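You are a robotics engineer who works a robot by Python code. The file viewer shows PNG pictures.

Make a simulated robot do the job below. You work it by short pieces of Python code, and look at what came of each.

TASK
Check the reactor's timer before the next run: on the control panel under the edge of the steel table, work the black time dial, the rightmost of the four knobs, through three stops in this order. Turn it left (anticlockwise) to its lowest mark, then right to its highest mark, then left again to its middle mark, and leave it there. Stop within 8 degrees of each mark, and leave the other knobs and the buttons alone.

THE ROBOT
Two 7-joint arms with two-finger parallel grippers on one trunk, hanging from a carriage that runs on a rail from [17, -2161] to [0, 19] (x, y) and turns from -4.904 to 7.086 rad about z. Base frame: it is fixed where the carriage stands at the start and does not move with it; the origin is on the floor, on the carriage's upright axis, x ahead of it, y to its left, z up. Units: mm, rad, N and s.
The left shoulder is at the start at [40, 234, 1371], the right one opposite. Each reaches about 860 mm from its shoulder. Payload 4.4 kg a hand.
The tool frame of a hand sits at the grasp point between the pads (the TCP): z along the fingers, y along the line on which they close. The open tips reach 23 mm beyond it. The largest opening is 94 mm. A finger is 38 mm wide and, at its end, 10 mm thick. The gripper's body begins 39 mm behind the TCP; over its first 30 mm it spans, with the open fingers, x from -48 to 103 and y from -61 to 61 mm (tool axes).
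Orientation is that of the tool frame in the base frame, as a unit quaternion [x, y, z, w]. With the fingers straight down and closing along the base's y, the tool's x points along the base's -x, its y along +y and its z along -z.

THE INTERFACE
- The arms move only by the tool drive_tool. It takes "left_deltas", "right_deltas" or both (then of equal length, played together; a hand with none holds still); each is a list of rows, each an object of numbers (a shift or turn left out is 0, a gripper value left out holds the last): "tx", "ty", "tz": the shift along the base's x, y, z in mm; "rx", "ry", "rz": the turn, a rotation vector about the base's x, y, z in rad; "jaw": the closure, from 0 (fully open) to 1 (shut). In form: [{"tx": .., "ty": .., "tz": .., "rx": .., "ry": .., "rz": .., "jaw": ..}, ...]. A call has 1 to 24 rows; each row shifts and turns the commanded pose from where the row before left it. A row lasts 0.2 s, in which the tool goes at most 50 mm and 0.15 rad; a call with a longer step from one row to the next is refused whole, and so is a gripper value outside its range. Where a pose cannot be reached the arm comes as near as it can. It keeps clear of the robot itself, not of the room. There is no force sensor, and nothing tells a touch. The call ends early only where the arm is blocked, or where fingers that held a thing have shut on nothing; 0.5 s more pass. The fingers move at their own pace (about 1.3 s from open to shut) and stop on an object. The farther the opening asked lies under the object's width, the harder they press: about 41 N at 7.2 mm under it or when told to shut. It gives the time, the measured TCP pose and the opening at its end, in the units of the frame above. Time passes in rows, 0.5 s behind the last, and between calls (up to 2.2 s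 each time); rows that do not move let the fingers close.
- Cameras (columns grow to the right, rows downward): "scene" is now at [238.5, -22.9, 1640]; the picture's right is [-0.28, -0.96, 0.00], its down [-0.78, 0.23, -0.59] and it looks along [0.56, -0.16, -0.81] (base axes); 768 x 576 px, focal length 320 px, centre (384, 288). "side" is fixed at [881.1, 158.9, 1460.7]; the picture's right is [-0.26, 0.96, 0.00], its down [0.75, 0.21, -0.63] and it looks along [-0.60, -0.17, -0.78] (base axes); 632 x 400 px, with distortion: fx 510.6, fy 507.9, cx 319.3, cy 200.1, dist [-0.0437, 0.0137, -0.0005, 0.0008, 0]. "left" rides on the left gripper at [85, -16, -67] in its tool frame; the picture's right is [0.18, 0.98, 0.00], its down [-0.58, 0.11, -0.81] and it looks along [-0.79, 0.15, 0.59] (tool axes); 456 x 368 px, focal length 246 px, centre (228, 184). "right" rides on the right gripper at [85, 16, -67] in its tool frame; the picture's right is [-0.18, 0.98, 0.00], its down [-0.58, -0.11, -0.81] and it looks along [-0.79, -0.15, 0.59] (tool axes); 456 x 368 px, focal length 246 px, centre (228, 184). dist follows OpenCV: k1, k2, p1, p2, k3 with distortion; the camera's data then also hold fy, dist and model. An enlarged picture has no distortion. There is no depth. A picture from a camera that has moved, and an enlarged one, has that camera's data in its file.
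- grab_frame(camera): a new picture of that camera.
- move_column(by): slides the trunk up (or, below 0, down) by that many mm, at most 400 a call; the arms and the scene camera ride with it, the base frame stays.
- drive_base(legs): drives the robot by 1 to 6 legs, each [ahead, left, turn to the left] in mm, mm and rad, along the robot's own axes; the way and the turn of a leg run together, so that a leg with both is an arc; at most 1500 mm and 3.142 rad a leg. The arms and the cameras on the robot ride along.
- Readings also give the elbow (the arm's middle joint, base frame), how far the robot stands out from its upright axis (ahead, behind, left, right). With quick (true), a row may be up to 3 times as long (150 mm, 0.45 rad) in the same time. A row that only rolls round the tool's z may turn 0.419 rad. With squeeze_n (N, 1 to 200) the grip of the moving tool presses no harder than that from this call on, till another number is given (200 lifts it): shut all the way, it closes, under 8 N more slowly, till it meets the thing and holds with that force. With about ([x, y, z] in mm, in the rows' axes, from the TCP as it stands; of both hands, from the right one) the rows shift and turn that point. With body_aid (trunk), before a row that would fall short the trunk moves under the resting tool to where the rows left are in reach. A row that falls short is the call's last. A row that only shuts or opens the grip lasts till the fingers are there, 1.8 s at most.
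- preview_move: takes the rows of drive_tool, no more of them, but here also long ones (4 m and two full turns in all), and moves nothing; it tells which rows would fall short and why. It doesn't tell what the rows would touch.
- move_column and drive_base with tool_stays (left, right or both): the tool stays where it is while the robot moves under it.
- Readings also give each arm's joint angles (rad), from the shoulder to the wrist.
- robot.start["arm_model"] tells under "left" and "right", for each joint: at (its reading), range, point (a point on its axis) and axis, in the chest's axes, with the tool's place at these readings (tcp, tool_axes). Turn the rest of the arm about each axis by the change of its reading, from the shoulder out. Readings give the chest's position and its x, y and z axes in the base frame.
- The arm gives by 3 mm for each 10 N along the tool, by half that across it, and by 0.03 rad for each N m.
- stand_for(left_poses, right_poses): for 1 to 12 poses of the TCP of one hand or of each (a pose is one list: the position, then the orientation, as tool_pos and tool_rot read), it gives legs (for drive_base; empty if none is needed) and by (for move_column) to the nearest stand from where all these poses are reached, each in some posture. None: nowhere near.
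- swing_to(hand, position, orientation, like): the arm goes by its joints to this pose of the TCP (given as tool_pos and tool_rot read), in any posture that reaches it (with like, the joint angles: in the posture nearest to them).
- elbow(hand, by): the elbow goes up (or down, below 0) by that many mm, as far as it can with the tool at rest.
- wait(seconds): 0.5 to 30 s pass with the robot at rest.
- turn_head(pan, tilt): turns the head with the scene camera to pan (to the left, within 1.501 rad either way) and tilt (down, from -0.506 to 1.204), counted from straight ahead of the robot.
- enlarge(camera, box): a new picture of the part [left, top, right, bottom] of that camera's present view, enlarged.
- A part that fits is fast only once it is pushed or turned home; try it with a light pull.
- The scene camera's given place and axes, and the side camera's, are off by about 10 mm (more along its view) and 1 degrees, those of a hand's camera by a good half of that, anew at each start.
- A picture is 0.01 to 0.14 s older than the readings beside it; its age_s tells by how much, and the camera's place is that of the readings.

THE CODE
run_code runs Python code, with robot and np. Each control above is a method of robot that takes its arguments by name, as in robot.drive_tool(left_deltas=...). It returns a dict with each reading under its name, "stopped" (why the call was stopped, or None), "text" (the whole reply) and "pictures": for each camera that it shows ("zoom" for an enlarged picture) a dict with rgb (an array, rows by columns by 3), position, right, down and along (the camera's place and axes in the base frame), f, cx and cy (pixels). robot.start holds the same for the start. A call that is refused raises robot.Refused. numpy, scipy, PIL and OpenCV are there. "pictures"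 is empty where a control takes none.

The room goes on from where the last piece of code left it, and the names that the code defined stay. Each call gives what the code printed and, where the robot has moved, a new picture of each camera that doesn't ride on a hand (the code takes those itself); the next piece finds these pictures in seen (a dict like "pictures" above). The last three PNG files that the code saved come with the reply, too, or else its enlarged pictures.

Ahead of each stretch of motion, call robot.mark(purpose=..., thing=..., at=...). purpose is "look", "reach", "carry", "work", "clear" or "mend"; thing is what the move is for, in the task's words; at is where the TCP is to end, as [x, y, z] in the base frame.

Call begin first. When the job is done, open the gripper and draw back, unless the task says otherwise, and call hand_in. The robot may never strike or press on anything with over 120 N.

Request:
begin()

```text
The code runs in /workdir/runs/start0.
t: 0.0
left_tool_pos: [390.0, 220.9, 1063.6]
left_tool_rot: [0.0, 1.0, 0.001, 0.0]
left_finger_gap: 93.9
left_joint angles: [0.468, 0.695, -0.668, 2.185, 0.913, -1.977, 0.97]
left_elbow: [198.2, 460.0, 1112.9]
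right_tool_pos: [489.6, -158.7, 1013.9]
right_tool_rot: [0.0, 1.0, 0.0, 0.0]
right_finger_gap: 93.8
right_joint angles: [0.595, 0.429, -0.744, 1.758, 0.731, -1.894, 0.803]
right_elbow: [255.2, -367.6, 1093.4]
trunk travel left (down, up): [-508.0, 262.0]
robot x, y, heading: [1.8, -2.3, -0.0]
stands out: [544.0, 94.0, 540.0, 451.0]
chest position: [0.4, -0.4, 1370.9]
chest axes: [[1.0, 0.0, 0.0], [0.0, 1.0, 0.0], [0.0, 0.0, 1.0]]
head pan, tilt: [-0.284, 0.946]
at 0 s; pictures: scene, side
```

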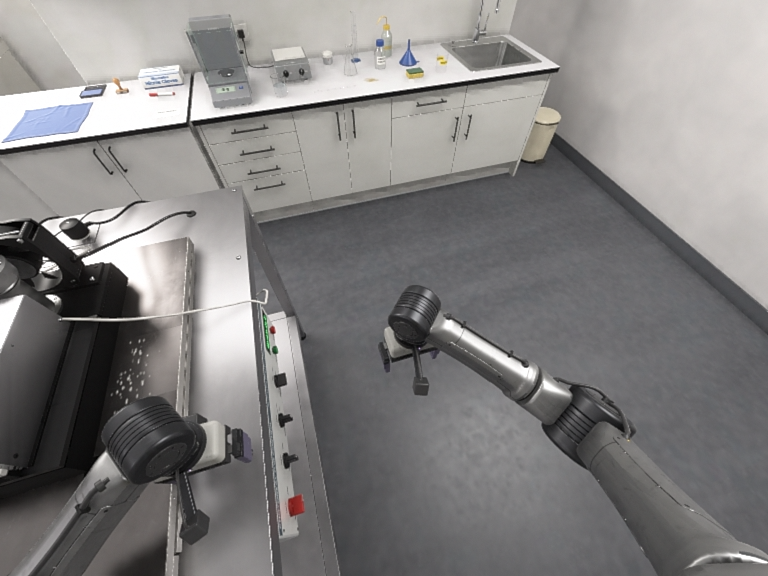

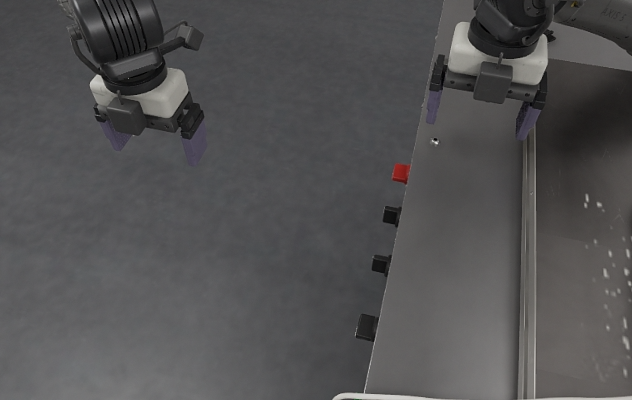

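```python
import json
from PIL import Image
print({k:v for k,v in robot.start.items() if k not in('pictures','text')})
def save(p,n,s=1):
    im=Image.fromarray(np.asarray(p['rgb']).astype('uint8'))
    if s!=1: im=im.resize((int(im.width*s),int(im.height*s)),Image.LANCZOS)
    im.save(n)
def info(p): return {k:(np.round(v,4).tolist() if not isinstance(v,str) else v) for k,v in p.items() if k!='rgb'}
for c,p in robot.start['pictures'].items(): print(c,info(p))
z1=robot.enlarge(camera='scene',box=[220,290,380,550])['pictures']['zoom'];save(z1,'z1.png');print(info(z1),z1['rgb'].shape)
z2=robot.enlarge(camera='side',box=[320,140,460,360])['pictures']['zoom'];save(z2,'z2.png');print(info(z2),z2['rgb'].shape)
r=robot.grab_frame(camera='right')['pictures']['right'];save(r,'r.png',2);print(info(r))
```

```text
{'stopped': None, 't': 0.0, 'left_tool_pos': [390.0, 220.9, 1063.6], 'left_tool_rot': [0.0, 1.0, 0.001, 0.0], 'left_finger_gap': 93.9, 'left_joint angles': [0.468, 0.695, -0.668, 2.185, 0.913, -1.977, 0.97], 'left_elbow': [198.2, 460.0, 1112.9], 'right_tool_pos': [489.6, -158.7, 1013.9], 'right_tool_rot': [0.0, 1.0, 0.0, 0.0], 'right_finger_gap': 93.8, 'right_joint angles': [0.595, 0.429, -0.744, 1.758, 0.731, -1.894, 0.803], 'right_elbow': [255.2, -367.6, 1093.4], 'trunk travel left (down, up)': [-508.0, 262.0], 'robot x, y, heading': [1.8, -2.3, -0.0], 'stands out': [544.0, 94.0, 540.0, 451.0], 'chest position': [0.4, -0.4, 1370.9], 'chest axes': [[1.0, 0.0, 0.0], [0.0, 1.0, 0.0], [0.0, 0.0, 1.0]], 'head pan, tilt': [-0.284, 0.946], 'arm_model': {'left': {'at': [0.4674, 0.69412, -0.66811, 2.18498, 0.91333, -1.97763, 0.96988], 'range': [[-1.15192, 2.96706], [-0.40143, 2.56563], [-2.56563, 2.56563], [0.03491, 2.51327], [-2.86234, 2.86234], [-2.00713, 2.00713], [-3.00197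, 3.00197]], 'point': [[40.0, 161.4, 0.0], [40.0, 234.4, 0.0], [78.9, 306.2, -77.1], [197.2, 459.0, -257.0], [276.0, 387.8, -233.3], [390.8, 220.1, -145.8], [390.9, 220.1, -200.8]], 'axis': [[0.0, -1.0, 0.0], [0.8927, 0.0, 0.4506], [-0.3464, -0.6397, 0.6862], [-0.3268, -0.6034, -0.7274], [-0.5189, 0.7578, -0.3954], [-0.8249, -0.5653, -0.0007], [-0.0004, -0.0007, 1.0]], 'slides': [False, False, False, False, False, False, False], 'tcp': [390.9, 220.2, -307.8], 'tool_axes': [[-1.0, 0.0002, -0.0004], [0.0002, 1.0, 0.0007], [0.0004, 0.0007, -1.0]]}, 'right': {'at': [0.59568, 0.42918, -0.74281, 1.75842, 0.73077, -1.89403, 0.80215], 'range': [[-1.15192, 2.96706], [-0.40143, 2.56563], [-2.56563, 2.56563], [0.03491, 2.51327], [-2.86234, 2.86234], [-2.00713, 2.00713], [-3.00197, 3.00197]], 'point': [[40.0, -161.4, 0.0], [40.0, -234.3, 0.0], [97.3, -281.1, -84.5], [255.1, -370.9, -276.2], [343.9, -309.1, -265.2], [489.7, -158.2, -194.9], [489.7, -158.2, -249.9]], 'axis': [[0.0, -1.0, 0.0], [-0.8278, 0.0, -0.5611], [0.5102, -0.4161, -0.7527], [0.3879, -0.6698, 0.6332], [0.659, 0.6818, 0.3176], [0.7189, -0.6951, 0.0004], [0.0003, -0.0004, -1.0]], 'slides': [False, False, False, False, False, False, False], 'tcp': [489.8, -158.3, -356.9], 'tool_axes': [[-1.0, -0.0002, -0.0003], [-0.0002, 1.0, -0.0004], [0.0003, -0.0004, -1.0]]}}}
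scene {'position': [238.5, -22.9, 1640.0], 'right': [-0.2803, -0.9599, 0.0], 'down': [-0.7783, 0.2273, -0.5853], 'along': [0.5618, -0.1641, -0.8108], 'f': 319.8, 'cx': 384.0, 'cy': 288.0, 'age_s': 0.036}
right {'position': [405.3, -142.9, 1080.3], 'right': [0.1839, 0.9829, -0.0008], 'down': [0.5806, -0.108, 0.807], 'along': [0.7931, -0.1489, -0.5906], 'f': 245.9, 'cx': 228.0, 'cy': 184.0, 'age_s': 0.023}
left {'position': [307.0, 205.7, 1129.3], 'right': [-0.1837, 0.9829, -0.0011], 'down': [0.5825, 0.1097, 0.8054], 'along': [0.7918, 0.1473, -0.5928], 'f': 245.9, 'cx': 228.0, 'cy': 184.0, 'age_s': 0.04}
side {'position': [881.1, 158.9, 1460.7], 'right': [-0.2647, 0.9643, 0.0], 'down': [0.7521, 0.2064, -0.6258], 'along': [-0.6035, -0.1656, -0.78], 'f': 510.6, 'cx': 319.3, 'cy': 200.1, 'fy': 507.9, 'dist': [-0.0437, 0.0137, -0.0005, 0.0008, 0.0], 'model': 'radial', 'age_s': 0.066}
{'position': [238.5, -22.9, 1640.0], 'right': [-0.2803, -0.9599, 0.0], 'down': [-0.7783, 0.2273, -0.5853], 'along': [0.5618, -0.1641, -0.8108], 'f': 708.6, 'cx': 570.1, 'cy': -4.4, 'age_s': 0.036} (576, 768, 3)
{'position': [881.1, 158.9, 1460.7], 'right': [-0.2647, 0.9643, 0.0], 'down': [0.7521, 0.2064, -0.6258], 'along': [-0.6035, -0.1656, -0.78], 'f': 907.9, 'cx': 189.3, 'cy': 107.7, 'age_s': 0.066} (396, 632, 3)
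{'position': [405.3, -142.9, 1080.3], 'right': [0.1839, 0.9829, -0.0008], 'down': [0.5806, -0.108, 0.807], 'along': [0.7931, -0.1489, -0.5906], 'f': 245.9, 'cx': 228.0, 'cy': 184.0, 'age_s': 0.023}
at 0 s; pictures: z1.png, z2.png, r.png
```

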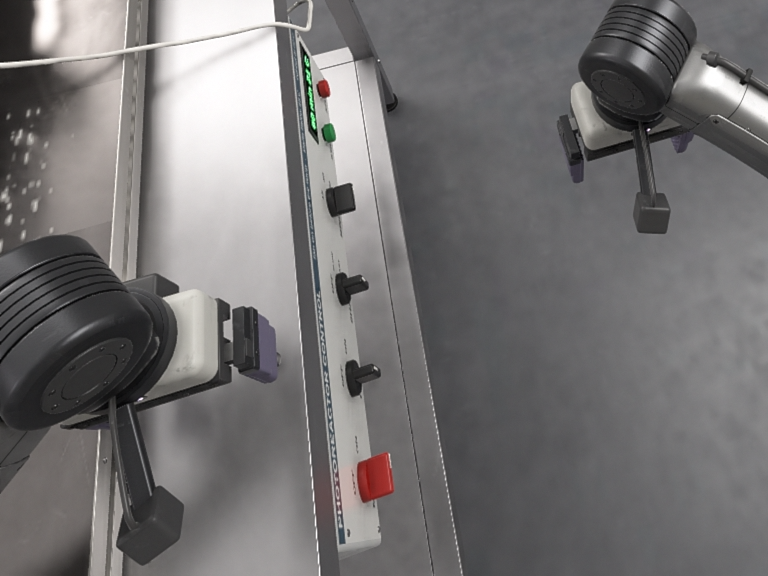

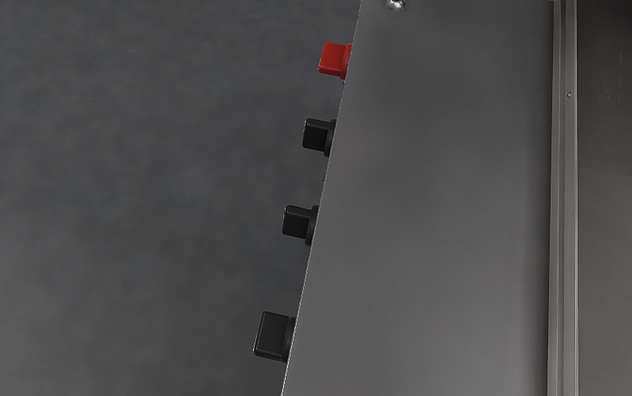

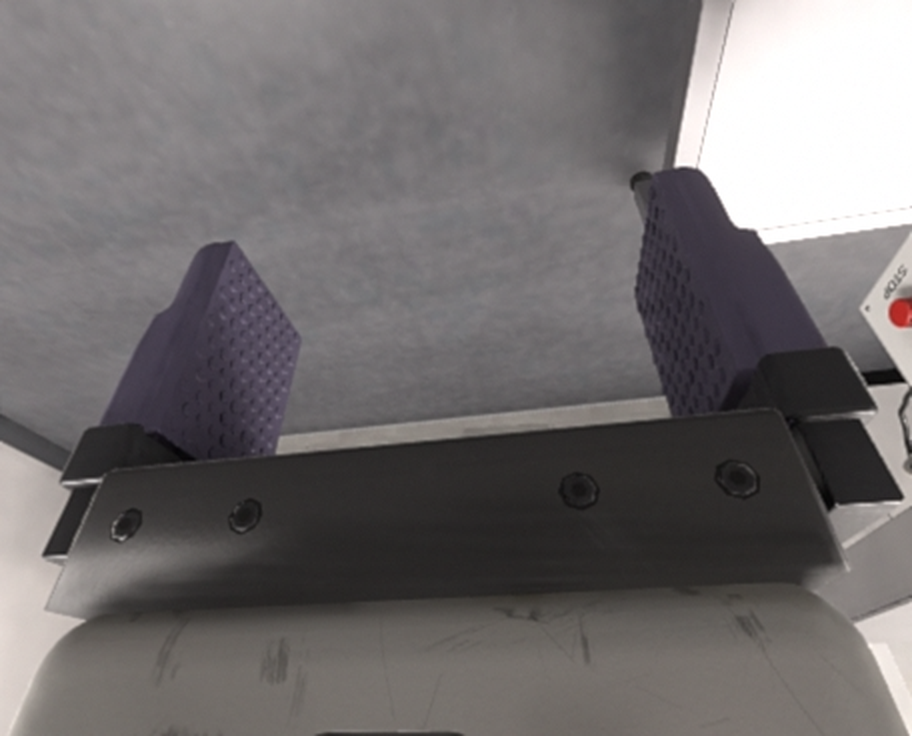

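```python
za=robot.enlarge(camera='scene',box=[220,335,348,431])['pictures']['zoom'];save(za,'za.png');print(info(za),za['rgb'].shape)
zb=robot.enlarge(camera='side',box=[320,290,426,357])['pictures']['zoom'];save(zb,'zb.png');print(info(zb),zb['rgb'].shape)
zc=robot.enlarge(camera='scene',box=[230,440,358,536])['pictures']['zoom'];save(zc,'zc.png');print(info(zc),zc['rgb'].shape)
```

```text
{'position': [238.5, -22.9, 1640.0], 'right': [-0.2803, -0.9599, 0.0], 'down': [-0.7783, 0.2273, -0.5853], 'along': [0.5618, -0.1641, -0.8108], 'f': 1919.0, 'cx': 984.0, 'cy': -282.0, 'age_s': 0.036} (576, 768, 3)
{'position': [881.1, 158.9, 1460.7], 'right': [-0.2647, 0.9643, 0.0], 'down': [0.7521, 0.2064, -0.6258], 'along': [-0.6035, -0.1656, -0.78], 'f': 2962.9, 'cx': 2.6, 'cy': -525.3, 'age_s': 0.066} (396, 632, 3)
{'position': [238.5, -22.9, 1640.0], 'right': [-0.2803, -0.9599, 0.0], 'down': [-0.7783, 0.2273, -0.5853], 'along': [0.5618, -0.1641, -0.8108], 'f': 1919.0, 'cx': 924.0, 'cy': -912.0, 'age_s': 0.036} (576, 768, 3)
at 0 s; pictures: za.png, zb.png, zc.png
```

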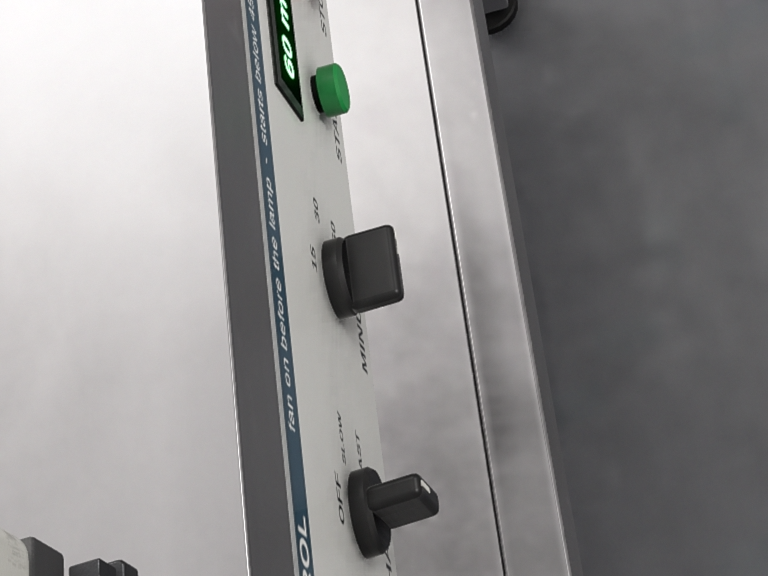

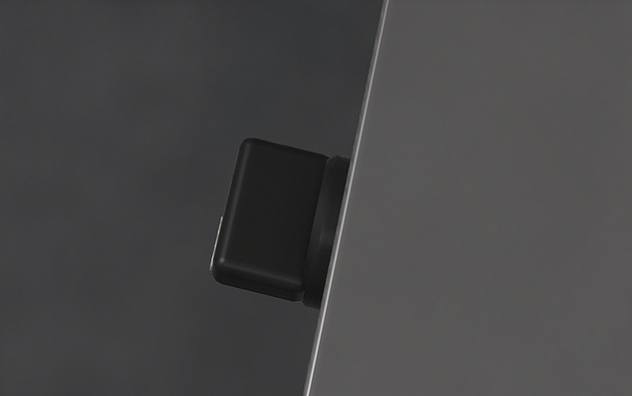

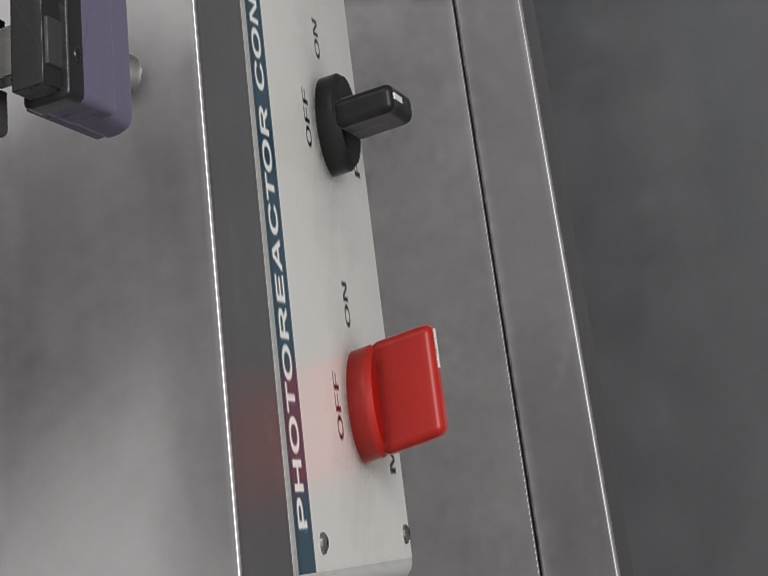

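```python
def ray(p,u,v):
    d=np.array(p['along'])+np.array(p['right'])*(u-p['cx'])/p['f']+np.array(p['down'])*(v-p['cy'])/p.get('fy',p['f'])
    return np.array(p['position'],float),d/np.linalg.norm(d)
def tri(*rs):
    A=np.zeros((3,3));b=np.zeros(3)
    for o,d in rs:
        M=np.eye(3)-np.outer(d,d);A+=M;b+=M@o
    x=np.linalg.solve(A,b)
    return x.round(1),[round(float(np.linalg.norm(np.cross(x-o,d))),1) for o,d in rs]
def proj(p,X):
    d=np.array(X)-np.array(p['position']);z=d@np.array(p['along'])
    return np.array([p['cx']+p['f']*(d@np.array(p['right']))/z,p['cy']+p.get('fy',p['f'])*(d@np.array(p['down']))/z])
print('dial top front +x',tri(ray(za,390,228),ray(zb,219,264)))
print('dial top front -x',tri(ray(za,400,291),ray(zb,245,141)))
print('dial top back +x',tri(ray(za,345,238),ray(zb,302,282)))
print('dial top back -x',tri(ray(za,354,303),ray(zb,327,157)))
print('red front +x',tri(ray(zc,430,328),ray(z2,320,68)))
print('red front -x',tri(ray(zc,443,428),ray(z2,325,43)))
print('k2 top',tri(ray(zc,391,92),ray(z2,307,121)))
print('k3 top',tri(ray(za,418,481),ray(z2,286,207)))
print('screw',tri(ray(zc,130,72),ray(z2,396,3)))
zd=robot.enlarge(camera='scene',box=[220,280,348,376])['pictures']['zoom'];save(zd,'zd.png')
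ze=robot.enlarge(camera='side',box=[350,130,480,230])['pictures']['zoom'];save(ze,'ze.png')
l=robot.grab_frame(camera='left')['pictures']['left'];save(l,'l.png',2)
```

```text
dial top front +x (array([604.1, 134.8, 841.4]), [2.2, 2.2])
dial top front -x (array([574.4, 133.7, 842.7]), [1.9, 1.9])
dial top back +x (array([604.1, 153.3, 843.2]), [2.3, 2.3])
dial top back -x (array([574. , 152.4, 844.1]), [2.0, 2.0])
red front +x (array([326.6, 130.4, 842.4]), [0.9, 0.9])
red front -x (array([296.5, 129.6, 844.1]), [1.1, 1.1])
k2 top (array([401.6, 131.2, 857.4]), [1.1, 1.1])
k3 top (array([490. , 132.1, 857.8]), [2.0, 2.0])
screw (array([ 397.8,  177.7, 1004.6]), [0.6, 0.6])
at 0 s; pictures: zd.png, ze.png, l.png
```

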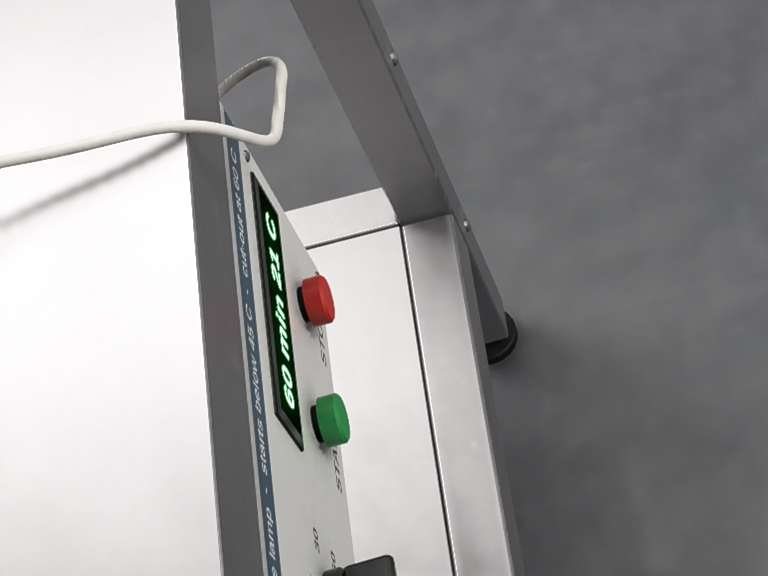

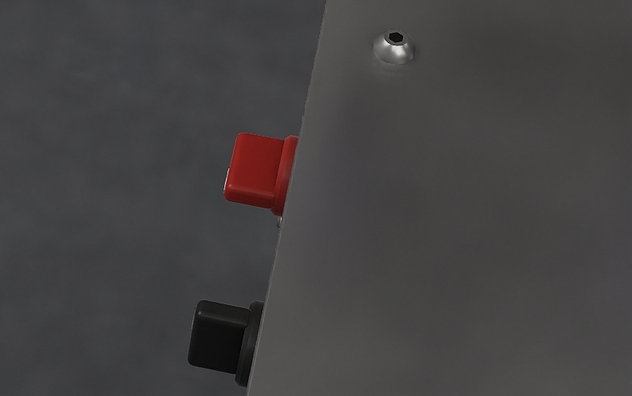

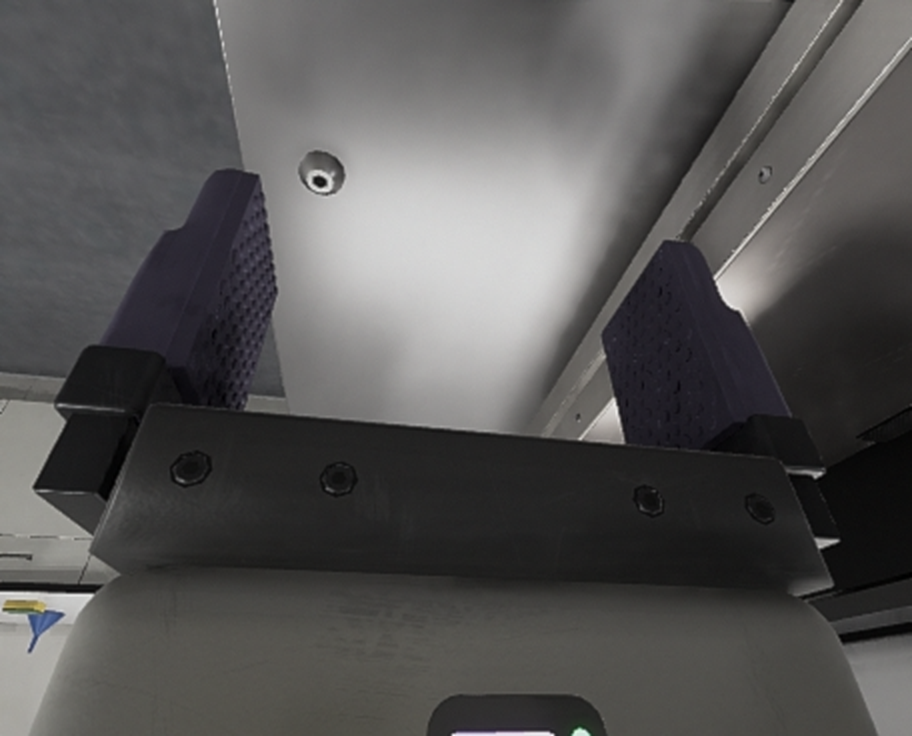

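```python
from scipy.spatial.transform import Rotation as R
n=np.array([-0.0078,1,0]);n/=np.linalg.norm(n);ex=np.array([n[1],-n[0],0]);ez=np.array([0,0,1.])
def Rtool(a):
    # a: clock angle of tool x (deg), 0 = up, 90 = +x
    a=np.radians(a);x=np.cos(a)*ez+np.sin(a)*ex
    return R.from_matrix(np.c_[x,np.cross(n,x),n])
G=np.array([589,128,836.])
for name,angs in (('cam top',[90,45,0]),('cam bottom',[270,225,180])):
    poses=[list(G)+list(Rtool(a).as_quat()) for a in angs]+[list(G-80*n)+list(Rtool(angs[0]).as_quat())]
    poses=[[float(v) for v in p] for p in poses]
    for h in('left','right'):
        print(name,h,robot.stand_for(**{h+'_poses':poses})['text'])
sc=robot.start['pictures']['scene']
def onz(p,u,v,z):
    o,d=ray(p,u,v);return (o+d*(z-o[2])/d[2]).round(0)
for uv in [(241,187),(272,575),(190,238),(168,575),(0,222),(265,290),(128,280),(95,470),(0,500)]: print(uv,onz(sc,*uv,1000))
save(sc,'sc.png',2)
```

```text
cam top left legs: [[0.5, -70.4, 0.0], [0.0, 0.0, -0.262]]
by: -400.0
cam top right legs: [[0.5, -67.5, 0.0], [0.0, 0.0, 0.262]]
by: -500.0
cam bottom left legs: [[0.5, -70.4, 0.0], [0.0, 0.0, -0.262]]
by: -400.0
cam bottom right legs: [[0.5, -67.5, 0.0], [0.0, 0.0, 0.262]]
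by: -500.0
(241, 187) [1192.  175. 1000.]
(272, 575) [ 220.  157. 1000.]
(190, 238) [ 998.  318. 1000.]
(168, 575) [ 264.  307. 1000.]
(0, 222) [1221.  850. 1000.]
(265, 290) [ 758.  130. 1000.]
(128, 280) [ 886.  458. 1000.]
(95, 470) [ 447.  443. 1000.]
(0, 500) [ 443.  585. 1000.]
at 0 s; pictures: scene, side, sc.png
```

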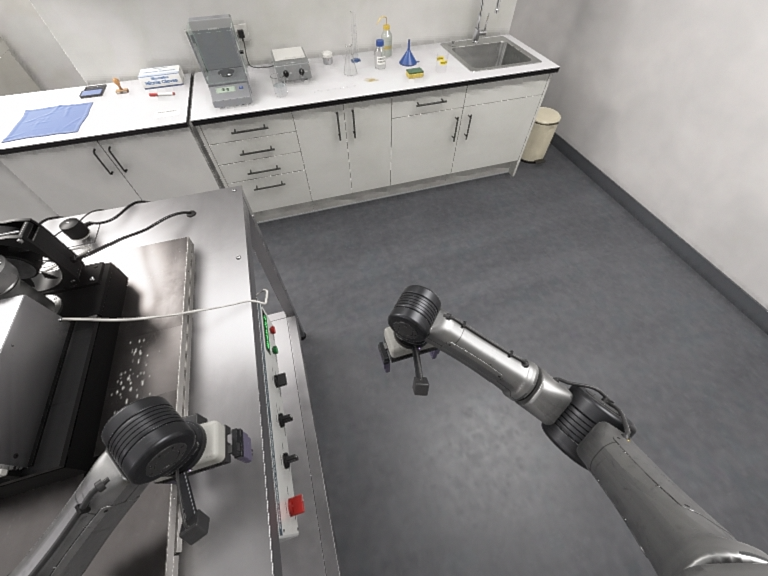

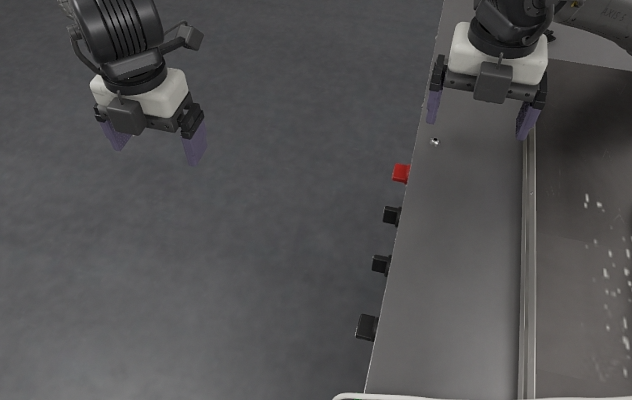

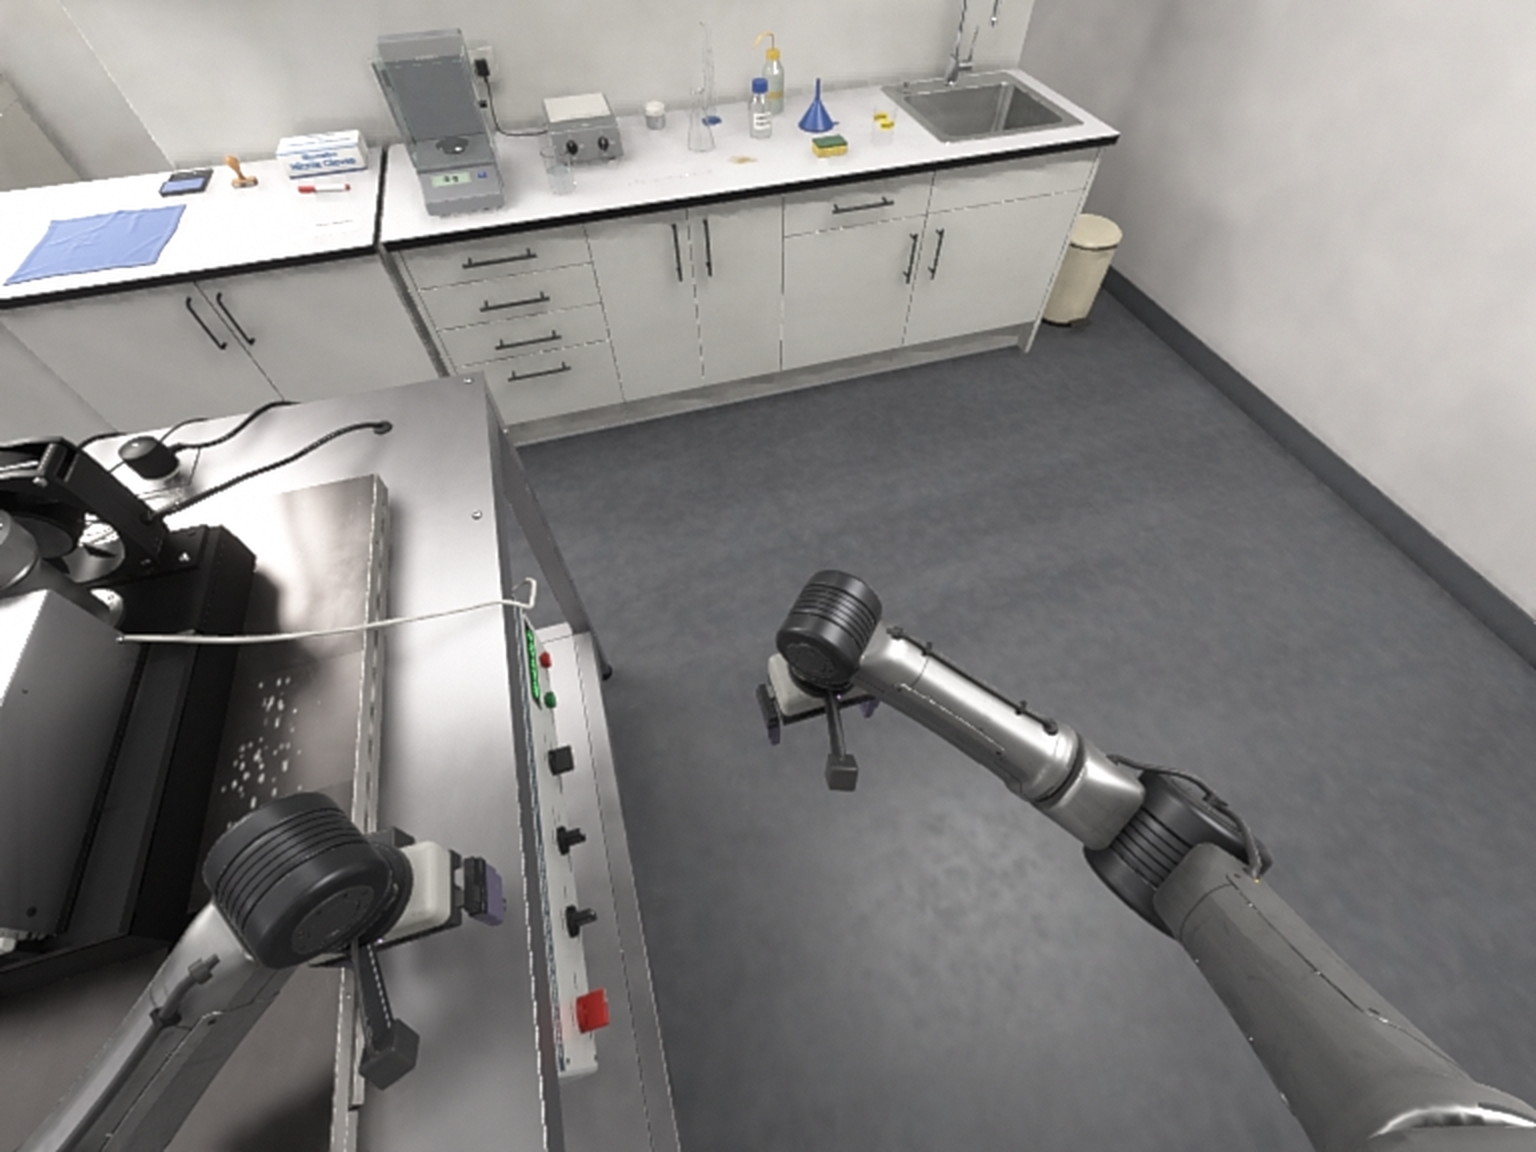

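```python
from scipy.optimize import least_squares
AM=robot.start['arm_model']
def fk(h,q):
    m=AM[h];Rm=np.eye(3);t=np.zeros(3);pts=[]
    for i in range(7):
        p=np.array(m['point'][i]);a=np.array(m['axis'][i]);a=a/np.linalg.norm(a)
        pts.append(Rm@p+t)
        Ri=R.from_rotvec(a*(q[i]-m['at'][i])).as_matrix()
        t=Rm@(p-Ri@p)+t;Rm=Rm@Ri
    return Rm@np.array(m['tcp'])+t,Rm@np.array(m['tool_axes']).T,np.array(pts)
def ik(h,P,Rt,chest,hd,q0,w=2.0):
    Rc=R.from_euler('z',hd);p=Rc.inv().apply(P-chest);Rl=(Rc.inv()*Rt)
    rg=np.array(AM[h]['range'])
    def f(q):
        x,M,_=fk(h,q)
        return np.r_[x-p,300*(R.from_matrix(M)*Rl.inv()).as_rotvec(),w*(q-q0)]
    s=least_squares(f,np.clip(q0,rg[:,0]+.02,rg[:,1]-.02),bounds=(rg[:,0]+.01,rg[:,1]-.01))
    pts=Rc.apply(fk(h,s.x)[2])+chest
    return s.x,np.linalg.norm(s.fun[:6]),pts
for y0,hd,dz in [(-450,0,-300),(-450,-0.3,-250),(-350,-0.5,-200),(-400,-0.5,-250),(-450,-0.6,-250),(-300,-0.8,-200),(-400,-0.8,-200),(-350,-1.0,-100),(-300,-1.2,0)]:
    ch=np.array([-0.0078*y0,y0,1371+dz])
    for a0 in (90,270):
        q=np.array(AM['left']['at']);P0=R.from_euler('z',hd).apply(fk('left',q)[0])+ch;R0=R.from_euler('z',hd)*R.from_matrix(fk('left',q)[1])
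        E0=R.from_euler('z',hd).apply(fk('left',q)[2][3])+ch
        P1=G-80*n;rv=(Rtool(a0)*R0.inv()).as_rotvec();emax=0
        for s in np.linspace(0,1,9)[1:]:
            q,e,pts=ik('left',P0+(P1-P0)*s,R.from_rotvec(rv*s)*R0,ch,hd,q);emax=max(emax,e)
        q,e,pts=ik('left',G,Rtool(a0),ch,hd,q)
        q2,e2,pts2=ik('left',G,Rtool(a0-45),ch,hd,q);q2,e2,pts2=ik('left',G,Rtool(a0-90),ch,hd,q2)
        print((y0,hd,dz),a0,'P0',P0.round(),'E0',E0.round(),'rot',np.linalg.norm(rv).round(2),'err',round(emax,1),round(e,1),round(e2,1),q.round(2),q2[6].round(2),'elb',pts[3].round())
```

```text
(-450, 0, -300) 90 P0 [ 394. -230.  763.] E0 [201.   9. 814.] rot 3.14 err 16.3 0.0 0.0 [ 1.62  0.64 -2.56  1.15  0.75 -1.74 -2.31] -0.87 elb [ 355.   -5. 1061.]
(-450, 0, -300) 270 P0 [ 394. -230.  763.] E0 [201.   9. 814.] rot 1.57 err 0.0 0.0 0.0 [ 1.54  0.72 -2.33  1.15  0.56 -1.81  0.73] 2.16 elb [ 339.   14. 1040.]
(-450, -0.3, -250) 90 P0 [ 442. -355.  813.] E0 [328. -70. 864.] rot 2.92 err 2.5 0.0 0.0 [ 1.56  1.07 -2.56  1.31  0.67 -1.78 -2.16] -0.7 elb [ 393.    9. 1093.]
(-450, -0.3, -250) 270 P0 [ 442. -355.  813.] E0 [328. -70. 864.] rot 1.59 err 0.0 0.0 0.0 [ 1.49  1.11 -2.41  1.31  0.58 -1.82  0.93] 2.4 elb [ 382.   19. 1083.]
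(-350, -0.5, -200) 90 P0 [ 451. -344.  863.] E0 [396. -42. 914.] rot 2.78 err 0.8 0.0 0.0 [ 1.45  1.14 -2.56  1.44  0.84 -1.89 -1.93] -0.44 elb [ 457.   48. 1123.]
(-350, -0.5, -200) 270 P0 [ 451. -344.  863.] E0 [396. -42. 914.] rot 1.63 err 0.0 0.0 0.0 [ 1.44  1.14 -2.56  1.44  0.84 -1.89  1.21] 2.71 elb [ 457.   48. 1123.]
(-400, -0.5, -250) 90 P0 [ 452. -394.  813.] E0 [396. -92. 864.] rot 2.78 err 23.6 0.0 0.0 [ 1.61  1.34 -2.56  1.51  0.63 -1.92 -2.1 ] -0.58 elb [ 415.   52. 1099.]
(-400, -0.5, -250) 270 P0 [ 452. -394.  813.] E0 [396. -92. 864.] rot 1.63 err 13.4 0.0 0.0 [ 1.61  1.34 -2.56  1.51  0.63 -1.92  1.04] 2.56 elb [ 415.   52. 1099.]
(-450, -0.6, -250) 90 P0 [ 450. -489.  813.] E0 [ 425. -183.  864.] rot 2.72 err 19.4 0.0 0.0 [ 1.61  1.56 -2.56  1.46  0.51 -1.82 -2.16] -0.59 elb [ 398.   17. 1096.]
(-450, -0.6, -250) 270 P0 [ 450. -489.  813.] E0 [ 425. -183.  864.] rot 1.66 err 4.4 0.0 0.0 [ 1.61  1.56 -2.56  1.46  0.51 -1.82  0.98] 2.55 elb [ 398.   17. 1096.]
(-300, -0.8, -200) 90 P0 [ 433. -427.  863.] E0 [ 469. -122.  914.] rot 2.58 err 6.4 0.0 0.0 [ 1.39  1.47 -2.56  1.61  0.87 -1.92 -1.79] -0.23 elb [ 498.   59. 1136.]
(-300, -0.8, -200) 270 P0 [ 433. -427.  863.] E0 [ 469. -122.  914.] rot 1.73 err 6.4 0.0 0.0 [ 1.39  1.47 -2.56  1.61  0.87 -1.92  1.35] 2.91 elb [ 498.   58. 1136.]
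(-400, -0.8, -200) 90 P0 [ 433. -527.  863.] E0 [ 470. -222.  914.] rot 2.58 err 0.1 0.0 0.0 [ 1.29  1.57 -2.56  1.46  0.77 -1.71 -1.87] -0.29 elb [ 475.  -11. 1141.]
(-400, -0.8, -200) 270 P0 [ 433. -527.  863.] E0 [ 470. -222.  914.] rot 1.73 err 0.0 0.0 0.0 [ 0.24  1.57 -1.5   1.46  0.77 -1.71  1.27] 2.85 elb [ 474.  -11. 1141.]
(-350, -1.0, -100) 90 P0 [ 399. -560.  963.] E0 [ 496. -268. 1014.] rot 2.45 err 0.0 0.0 0.0 [-0.38  1.31 -1.02  1.21  0.86 -1.62 -1.76] -0.22 elb [ 504.  -40. 1152.]
(-350, -1.0, -100) 270 P0 [ 399. -560.  963.] E0 [ 496. -268. 1014.] rot 1.81 err 0.0 0.0 0.0 [-0.25  1.33 -1.19  1.21  0.91 -1.59  1.4 ] 2.95 elb [ 511.  -49. 1153.]
(-300, -1.2, 0) 90 P0 [ 349. -585. 1063.] E0 [ 502. -317. 1114.] rot 2.32 err 0.0 0.0 0.0 [-0.34  0.95 -1.07  0.71  0.93 -1.47 -1.84] -0.3 elb [ 481.  -87. 1140.]
(-300, -1.2, 0) 270 P0 [ 349. -585. 1063.] E0 [ 502. -317. 1114.] rot 1.9 err 0.0 0.0 0.0 [-0.35  0.95 -1.02  0.71  0.9  -1.48  1.29] 2.83 elb [ 479.  -85. 1139.]
at 0 s; pictures: none, as the robot has not moved
```

```python
h='right'
for y0,hd,dz in [(-430,1.2,-300),(-430,1.3,-250),(-430,1.4,-200),(-430,1.4,-300),(-450,1.57,-200),(-450,1.57,-300),(-400,1.2,-250)]:
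    ch=np.array([-0.0078*y0,y0,1371+dz])
    for a0 in (90,270):
        q=np.array(AM[h]['at']);P0=R.from_euler('z',hd).apply(fk(h,q)[0])+ch;R0=R.from_euler('z',hd)*R.from_matrix(fk(h,q)[1])
        P1=G-80*n;rv=(Rtool(a0)*R0.inv()).as_rotvec();emax=0
        for s in np.linspace(0,1,9)[1:]:
            q,e,pts=ik(h,P0+(P1-P0)*s,R.from_rotvec(rv*s)*R0,ch,hd,q);emax=max(emax,e)
        q,e,pts=ik(h,G,Rtool(a0),ch,hd,q)
        q2,e2,pts2=ik(h,G,Rtool(a0-45),ch,hd,q);q2,e2,pts2=ik(h,G,Rtool(a0-90),ch,hd,q2)
        print((y0,hd,dz),a0,'P0',P0.round(),'rot',np.linalg.norm(rv).round(2),'err',round(emax,1),round(e,1),round(e2,1),q.round(2),q2[6].round(2),'elb',pts[3].round())
sd=robot.start['pictures']['side']
for X in [(-600,100,0),(-600,-400,0),(-600,100,500),(-600,-400,500),(0,-1000,0),(-100,-900,0)]: print(X,proj(sd,X).round(),proj(sc,X).round())
```

```text
(-430, 1.2, -300) 90 P0 [328. -31. 714.] rot 2.32 err 0.0 0.0 0.0 [ 0.73  0.68 -0.7   1.2  -0.54  0.15 -0.12] -1.26 elb [ 522. -353.  861.]
(-430, 1.2, -300) 270 P0 [328. -31. 714.] rot 1.89 err 0.0 0.0 0.0 [ 0.59  0.22  0.17  1.2   1.33 -0.66  0.41] -1.13 elb [ 401. -296.  786.]
(-430, 1.3, -250) 90 P0 [287.  -0. 764.] rot 2.26 err 0.0 0.0 0.0 [ 0.5   0.64 -0.35  1.18 -0.79  0.25 -0.07] -1.39 elb [ 493. -345.  866.]
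(-430, 1.3, -250) 270 P0 [287.  -0. 764.] rot 1.94 err 0.0 0.0 0.0 [ 0.48  0.27  0.27  1.18  1.47 -0.65  0.25] -1.32 elb [ 397. -297.  818.]
(-430, 1.4, -200) 90 P0 [243.  26. 814.] rot 2.2 err 0.1 0.0 0.0 [ 0.74  0.96 -1.23  1.13 -1.89 -0.51  1.61] 0.15 elb [ 556. -313. 1003.]
(-430, 1.4, -200) 270 P0 [243.  26. 814.] rot 1.99 err 0.0 0.0 0.0 [ 0.39  0.3   0.4   1.13  1.63 -0.66  0.06] -1.51 elb [ 390. -292.  855.]
(-430, 1.4, -300) 90 P0 [243.  26. 714.] rot 2.2 err 0.1 0.0 0.0 [ 0.71  1.09 -1.    1.39 -1.69 -0.28  1.37] 0.07 elb [ 580. -346.  933.]
(-430, 1.4, -300) 270 P0 [243.  26. 714.] rot 1.99 err 0.0 0.0 0.0 [ 0.39  0.37  0.34  1.39  1.33 -0.66  0.54] -0.99 elb [ 412. -298.  763.]
(-450, 1.57, -200) 90 P0 [162.  40. 814.] rot 2.1 err 0.0 0.0 0.0 [ 0.55  1.13 -1.1   1.19 -1.75 -0.59  1.55] -0.0 elb [ 565. -302. 1021.]
(-450, 1.57, -200) 270 P0 [162.  40. 814.] rot 2.09 err 0.0 0.0 0.0 [ 0.26  0.39  0.54  1.19  1.67 -0.64  0.09] -1.48 elb [ 394. -295.  849.]
(-450, 1.57, -300) 90 P0 [162.  40. 714.] rot 2.1 err 0.0 0.0 0.0 [ 0.52  1.3  -0.93  1.45 -1.53 -0.42  1.35] -0.22 elb [ 592. -332.  971.]
(-450, 1.57, -300) 270 P0 [162.  40. 714.] rot 2.09 err 0.0 0.0 0.0 [ 0.26  0.46  0.52  1.45  1.36 -0.64  0.57] -0.96 elb [ 417. -301.  759.]
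(-400, 1.2, -250) 90 P0 [328.  -1. 764.] rot 2.32 err 0.0 0.0 0.0 [ 0.55  0.61 -0.47  1.19 -0.72  0.25 -0.11] -1.4 elb [ 494. -345.  868.]
(-400, 1.2, -250) 270 P0 [328.  -1. 764.] rot 1.89 err 0.0 0.0 0.0 [ 0.5   0.22  0.21  1.19  1.46 -0.67  0.25] -1.31 elb [ 391. -292.  816.]
(-600, 100, 0) [403. 147.] [429. 914.]
(-600, -400, 0) [284. 125.] [591. 818.]
(-600, 100, 500) [423.  39.] [ 470. 1283.]
(-600, -400, 500) [276.  16.] [ 755. 1054.]
(0, -1000, 0) [ 77. 203.] [621. 506.]
(-100, -900, 0) [115. 189.] [617. 543.]
at 0 s; pictures: none, as the robot has not moved
```

```python
robot.mark(purpose='reach',thing='black time dial',at=[589,128,836])
r=robot.drive_base(legs=[[3.4,-430,0],[0,0,1.3]]);print(r['text'])
```

```text
t: 5.9
left_tool_pos: [-109.4, 6.6, 1062.3]
left_tool_rot: [-0.611, 0.792, 0.0, 0.0]
left_finger_gap: 93.9
left_joint angles: [0.468, 0.695, -0.668, 2.185, 0.913, -1.977, 0.97]
left_elbow: [-390.5, -119.3, 1116.8]
right_tool_pos: [281.5, 6.4, 1013.9]
right_tool_rot: [-0.61, 0.792, -0.001, 0.0]
right_finger_gap: 93.8
right_joint angles: [0.595, 0.429, -0.744, 1.758, 0.731, -1.894, 0.803]
right_elbow: [425.9, -275.7, 1091.8]
trunk travel left (down, up): [-508.0, 262.0]
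robot x, y, heading: [8.8, -427.0, 1.314]
stands out: [544.0, 94.0, 540.0, 451.0]
chest position: [4.1, -426.7, 1370.7]
chest axes: [[0.2548, 0.967, 0.0], [-0.967, 0.2548, -0.0002], [-0.0002, 0.0, 1.0]]
head pan, tilt: [-0.284, 0.946]
at 6 s; pictures: scene, side
```

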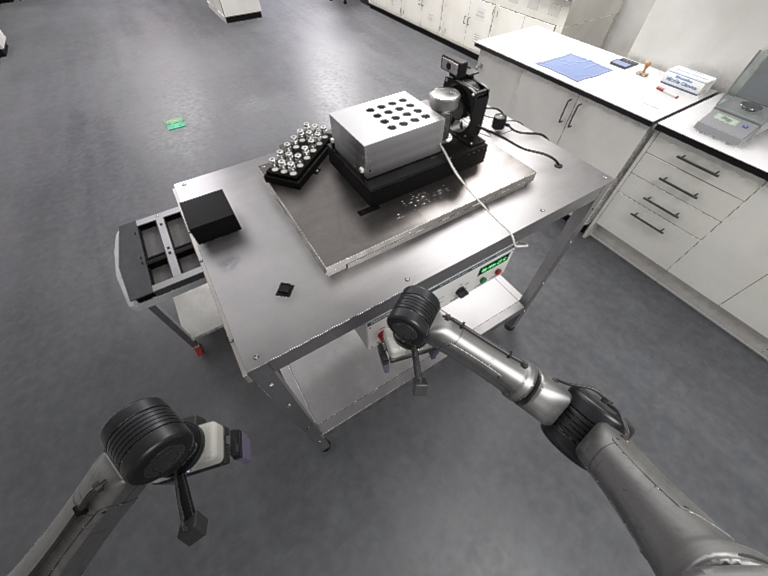

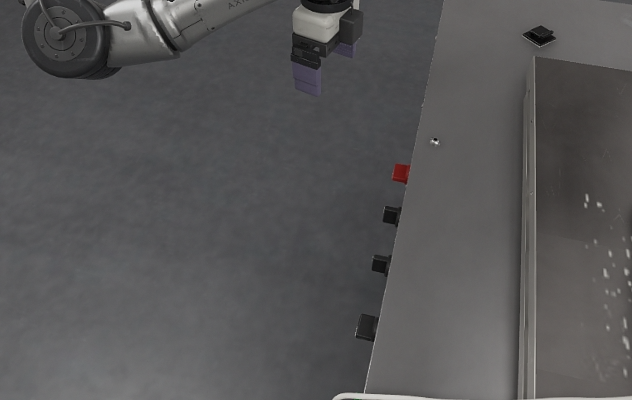

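```python
def zoom_at(cam,X,w,hh=None):
    p=robot.grab_frame(camera=cam)['pictures'][cam];u,v=proj(p,X);H,W=p['rgb'].shape[:2]
    hh=hh or w*H/W
    l=int(np.clip(u-w/2,0,W-w));t=int(np.clip(v-hh/2,0,H-hh))
    return robot.enlarge(camera=cam,box=[l,t,int(l+w),int(t+hh)])['pictures']['zoom']
s1=zoom_at('scene',G+[30,20,0],128);save(s1,'s1.png');print(info(s1))
r=robot.move_column(by=-250);print(r['text'])
s2=zoom_at('scene',G+[30,20,0],128);save(s2,'s2.png');print(info(s2))
```

```text
{'position': [86.5, -202.6, 1640.0], 'right': [0.8568, -0.5157, 0.0002], 'down': [-0.418, -0.6947, -0.5853], 'along': [0.302, 0.5014, -0.8108], 'f': 1919.0, 'cx': -150.0, 'cy': 282.0, 'age_s': 0.043}
t: 9.6
left_tool_pos: [-109.3, 6.7, 814.2]
left_tool_rot: [-0.611, 0.792, 0.001, -0.001]
left_finger_gap: 93.9
left_joint angles: [0.468, 0.695, -0.667, 2.187, 0.915, -1.979, 0.97]
left_elbow: [-390.7, -117.5, 863.8]
right_tool_pos: [280.7, 5.8, 764.0]
right_tool_rot: [-0.61, 0.792, -0.001, 0.0]
right_finger_gap: 93.8
right_joint angles: [0.597, 0.429, -0.745, 1.761, 0.733, -1.895, 0.805]
right_elbow: [425.8, -273.8, 846.2]
trunk travel left (down, up): [-258.0, 512.0]
robot x, y, heading: [8.9, -427.0, 1.315]
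stands out: [544.0, 94.0, 540.0, 451.0]
chest position: [3.0, -427.4, 1119.5]
chest axes: [[0.2545, 0.9671, 0.0], [-0.9671, 0.2545, 0.0], [0.0, 0.0, 1.0]]
head pan, tilt: [-0.284, 0.946]
{'position': [86.3, -202.5, 1390.2], 'right': [0.8569, -0.5154, 0.0], 'down': [-0.4179, -0.6948, -0.5853], 'along': [0.3017, 0.5016, -0.8108], 'f': 1919.0, 'cx': -288.0, 'cy': 636.0, 'age_s': 0.024}
at 10 s; pictures: scene, side, s1.png, s2.png
```

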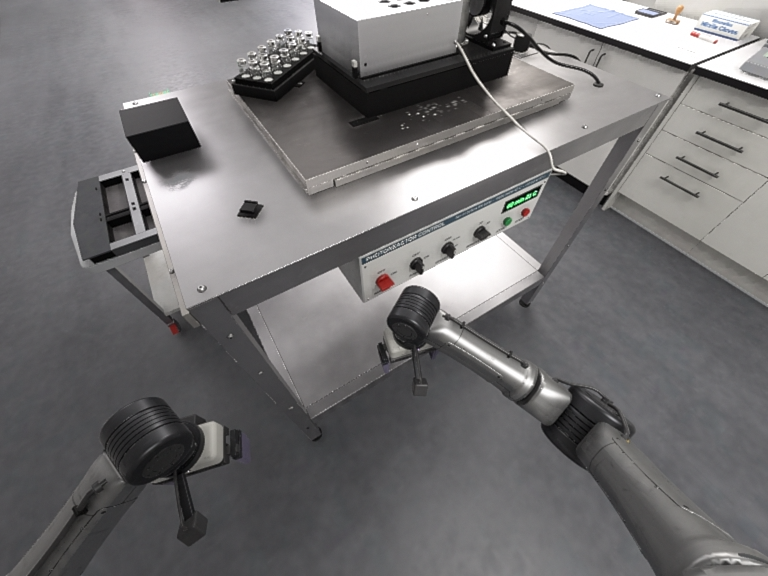

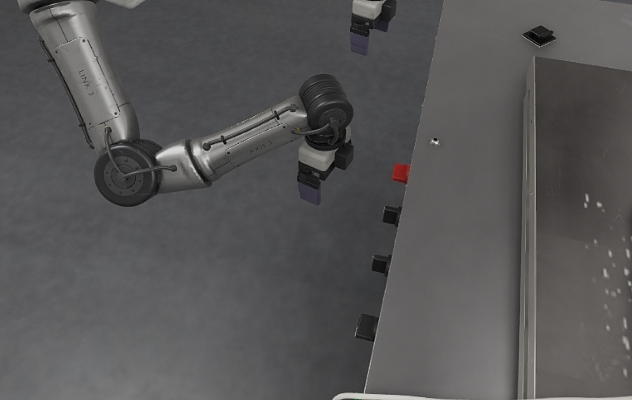

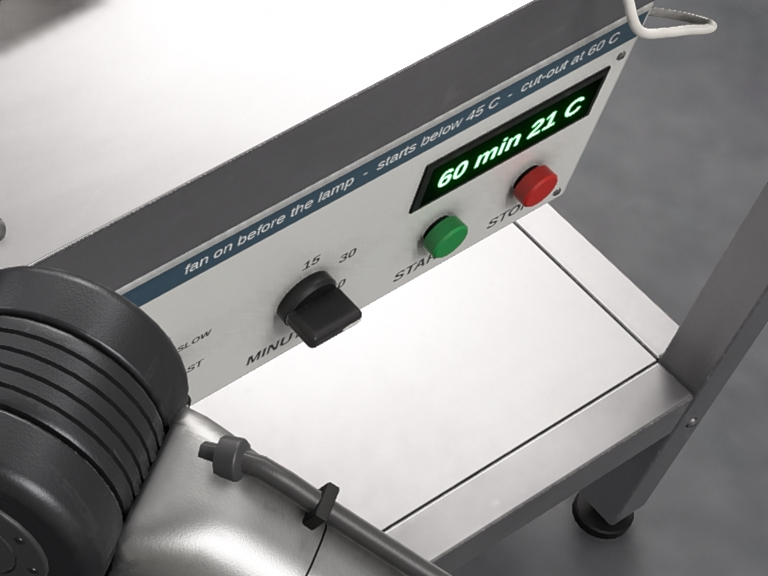

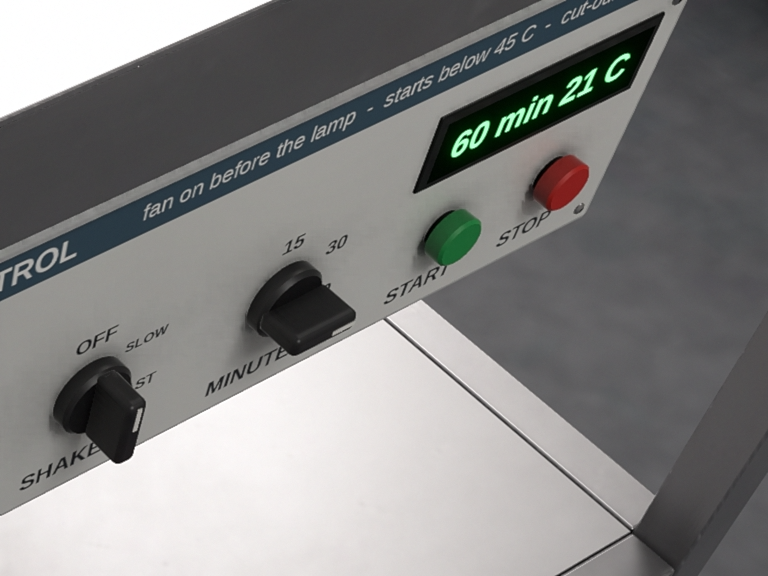

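```python
print('15',tri(ray(za,314,259),ray(s1,311,262),ray(s2,294,244)))
print('30',tri(ray(za,316,210),ray(s1,348,255),ray(s2,337,244)))
print('green',tri(ray(za,341,88),ray(s1,450,241),ray(s2,461,242)))
print('ptr',tri(ray(za,396,245),ray(s1,352,324),ray(s2,342,330)))
print('front -x top',tri(ray(za,400,291),ray(s1,318,337),ray(s2,298,341)))
print('front +x top',tri(ray(za,390,228),ray(s1,359,313),ray(s2,353,315)))
def pose(r,h='right'): return np.array(r[h+'_tool_pos']),R.from_quat(r[h+'_tool_rot'])
def rows_from(Ps,Rs,jaws=None):
    out=[]
    for i in range(1,len(Ps)):
        d=Ps[i]-Ps[i-1];w=(Rs[i]*Rs[i-1].inv()).as_rotvec()
        row=dict(zip(('tx','ty','tz','rx','ry','rz'),map(float,np.r_[d,w])))
        if jaws is not None: row['jaw']=float(jaws[i])
        out.append(row)
    return out
def ease(N,k=3):
    v=np.minimum(np.minimum(np.arange(1,N+1),np.arange(N,0,-1))/k,1);return np.r_[0,np.cumsum(v)/v.sum()]
P0,R0=pose(r);P1=G-70*n
rv=(Rtool(90)*R0.inv()).as_rotvec();S=ease(18)
Ps=[P0+(P1-P0)*np.array([s,s**2,s]) for s in S];Rs=[R.from_rotvec(rv*s)*R0 for s in S]
rows=rows_from(Ps,Rs,0.55*S)
print(robot.preview_move(right_deltas=rows)['text'])
for P,Rr in zip(Ps[::3],Rs[::3]): print(P.round(),'cam',(P+Rr.apply([103,16,-67])).round(),'wrist',(P+Rr.apply([0,0,-162])).round())
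```

```text
15 (array([585.4, 169. , 860. ]), [6.3, 2.7, 3.6])
30 (array([613.4, 169.5, 846.2]), [6.1, 2.6, 3.6])
green (array([680.2, 158.6, 824.6]), [5.8, 2.7, 3.1])
ptr (array([595.8, 141.1, 830.9]), [5.4, 2.0, 3.4])
front -x top (array([571.6, 140.9, 837.4]), [6.3, 1.8, 4.5])
front +x top (array([601.3, 142.3, 835.4]), [6.3, 2.8, 3.5])
every row is in reach
[281.   6. 764.] cam [239. -90. 831.] wrist [281.   6. 926.]
[319.   7. 773.] cam [ 286. -103.  820.] wrist [293. -17. 931.]
[377.  11. 786.] cam [ 366. -111.  803.] wrist [324. -54. 925.]
[435.  19. 800.] cam [ 455. -103.  793.] wrist [372. -87. 905.]
[493.  30. 814.] cam [548. -79. 792.] wrist [ 440. -108.  878.]
[551.  46. 827.] cam [638. -40. 805.] wrist [ 526. -113.  851.]
[590.  58. 836.] cam [693.  -8. 820.] wrist [ 591. -104.  836.]
at 10 s; pictures: scene, side
```

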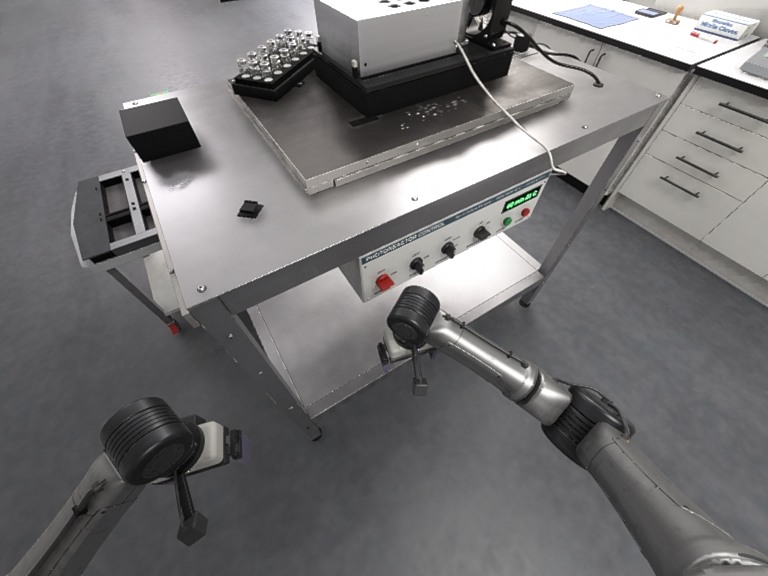

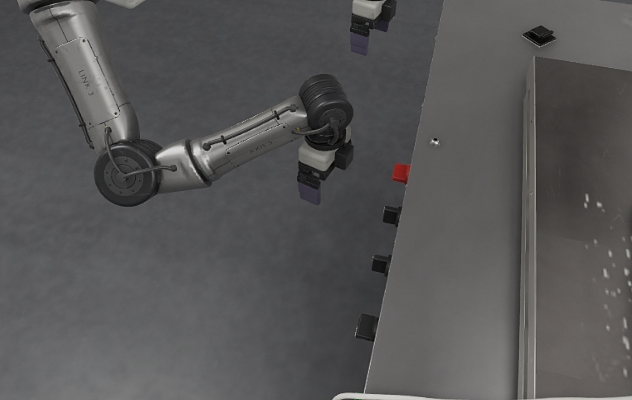

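```python
P1=np.array([588,72,833.])
Ps=[P0+(P1-P0)*np.array([s,s**2,s]) for s in S]
rows=rows_from(Ps,Rs,0.55*S)
robot.mark(purpose='reach',thing='black time dial',at=[588,130,833])
r=robot.drive_tool(right_deltas=rows);print(r['text'])
h1=robot.grab_frame(camera='right')['pictures']['right'];save(h1,'h1.png',2);print(info(h1))
s3=zoom_at('scene',[588,115,833],128);save(s3,'s3.png')
d3=zoom_at('side',[588,105,833],106);save(d3,'d3.png')
r1=r
```

```text
t: 14.3
left_tool_pos: [-109.4, 6.8, 813.2]
left_tool_rot: [-0.611, 0.792, 0.0, 0.0]
left_finger_gap: 93.9
left_joint angles: [0.466, 0.695, -0.668, 2.185, 0.913, -1.977, 0.969]
left_elbow: [-390.7, -117.5, 863.8]
right_tool_pos: [588.6, 71.7, 832.5]
right_tool_rot: [-0.706, -0.002, 0.003, 0.708]
right_finger_gap: 41.9
right_joint angles: [0.262, 0.571, -0.012, 1.391, -1.29, 0.367, 0.291]
right_elbow: [461.5, -393.2, 825.9]
right joints allow a turn about the tool's z of: [4.712, -3.316]
trunk travel left (down, up): [-258.0, 512.0]
robot x, y, heading: [8.9, -427.0, 1.315]
stands out: [660.0, 94.0, 540.0, 571.0]
chest position: [3.1, -427.3, 1119.7]
chest axes: [[0.2545, 0.9671, 0.0001], [-0.9671, 0.2545, 0.0], [0.0, -0.0001, 1.0]]
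head pan, tilt: [-0.284, 0.946]
{'position': [674.3, 7.3, 816.3], 'right': [-0.1851, -0.0005, -0.9828], 'down': [-0.5749, -0.811, 0.1087], 'along': [-0.797, 0.585, 0.1498], 'f': 245.9, 'cx': 228.0, 'cy': 184.0, 'age_s': 0.034}
at 14 s; pictures: scene, side, h1.png, s3.png, d3.png
```

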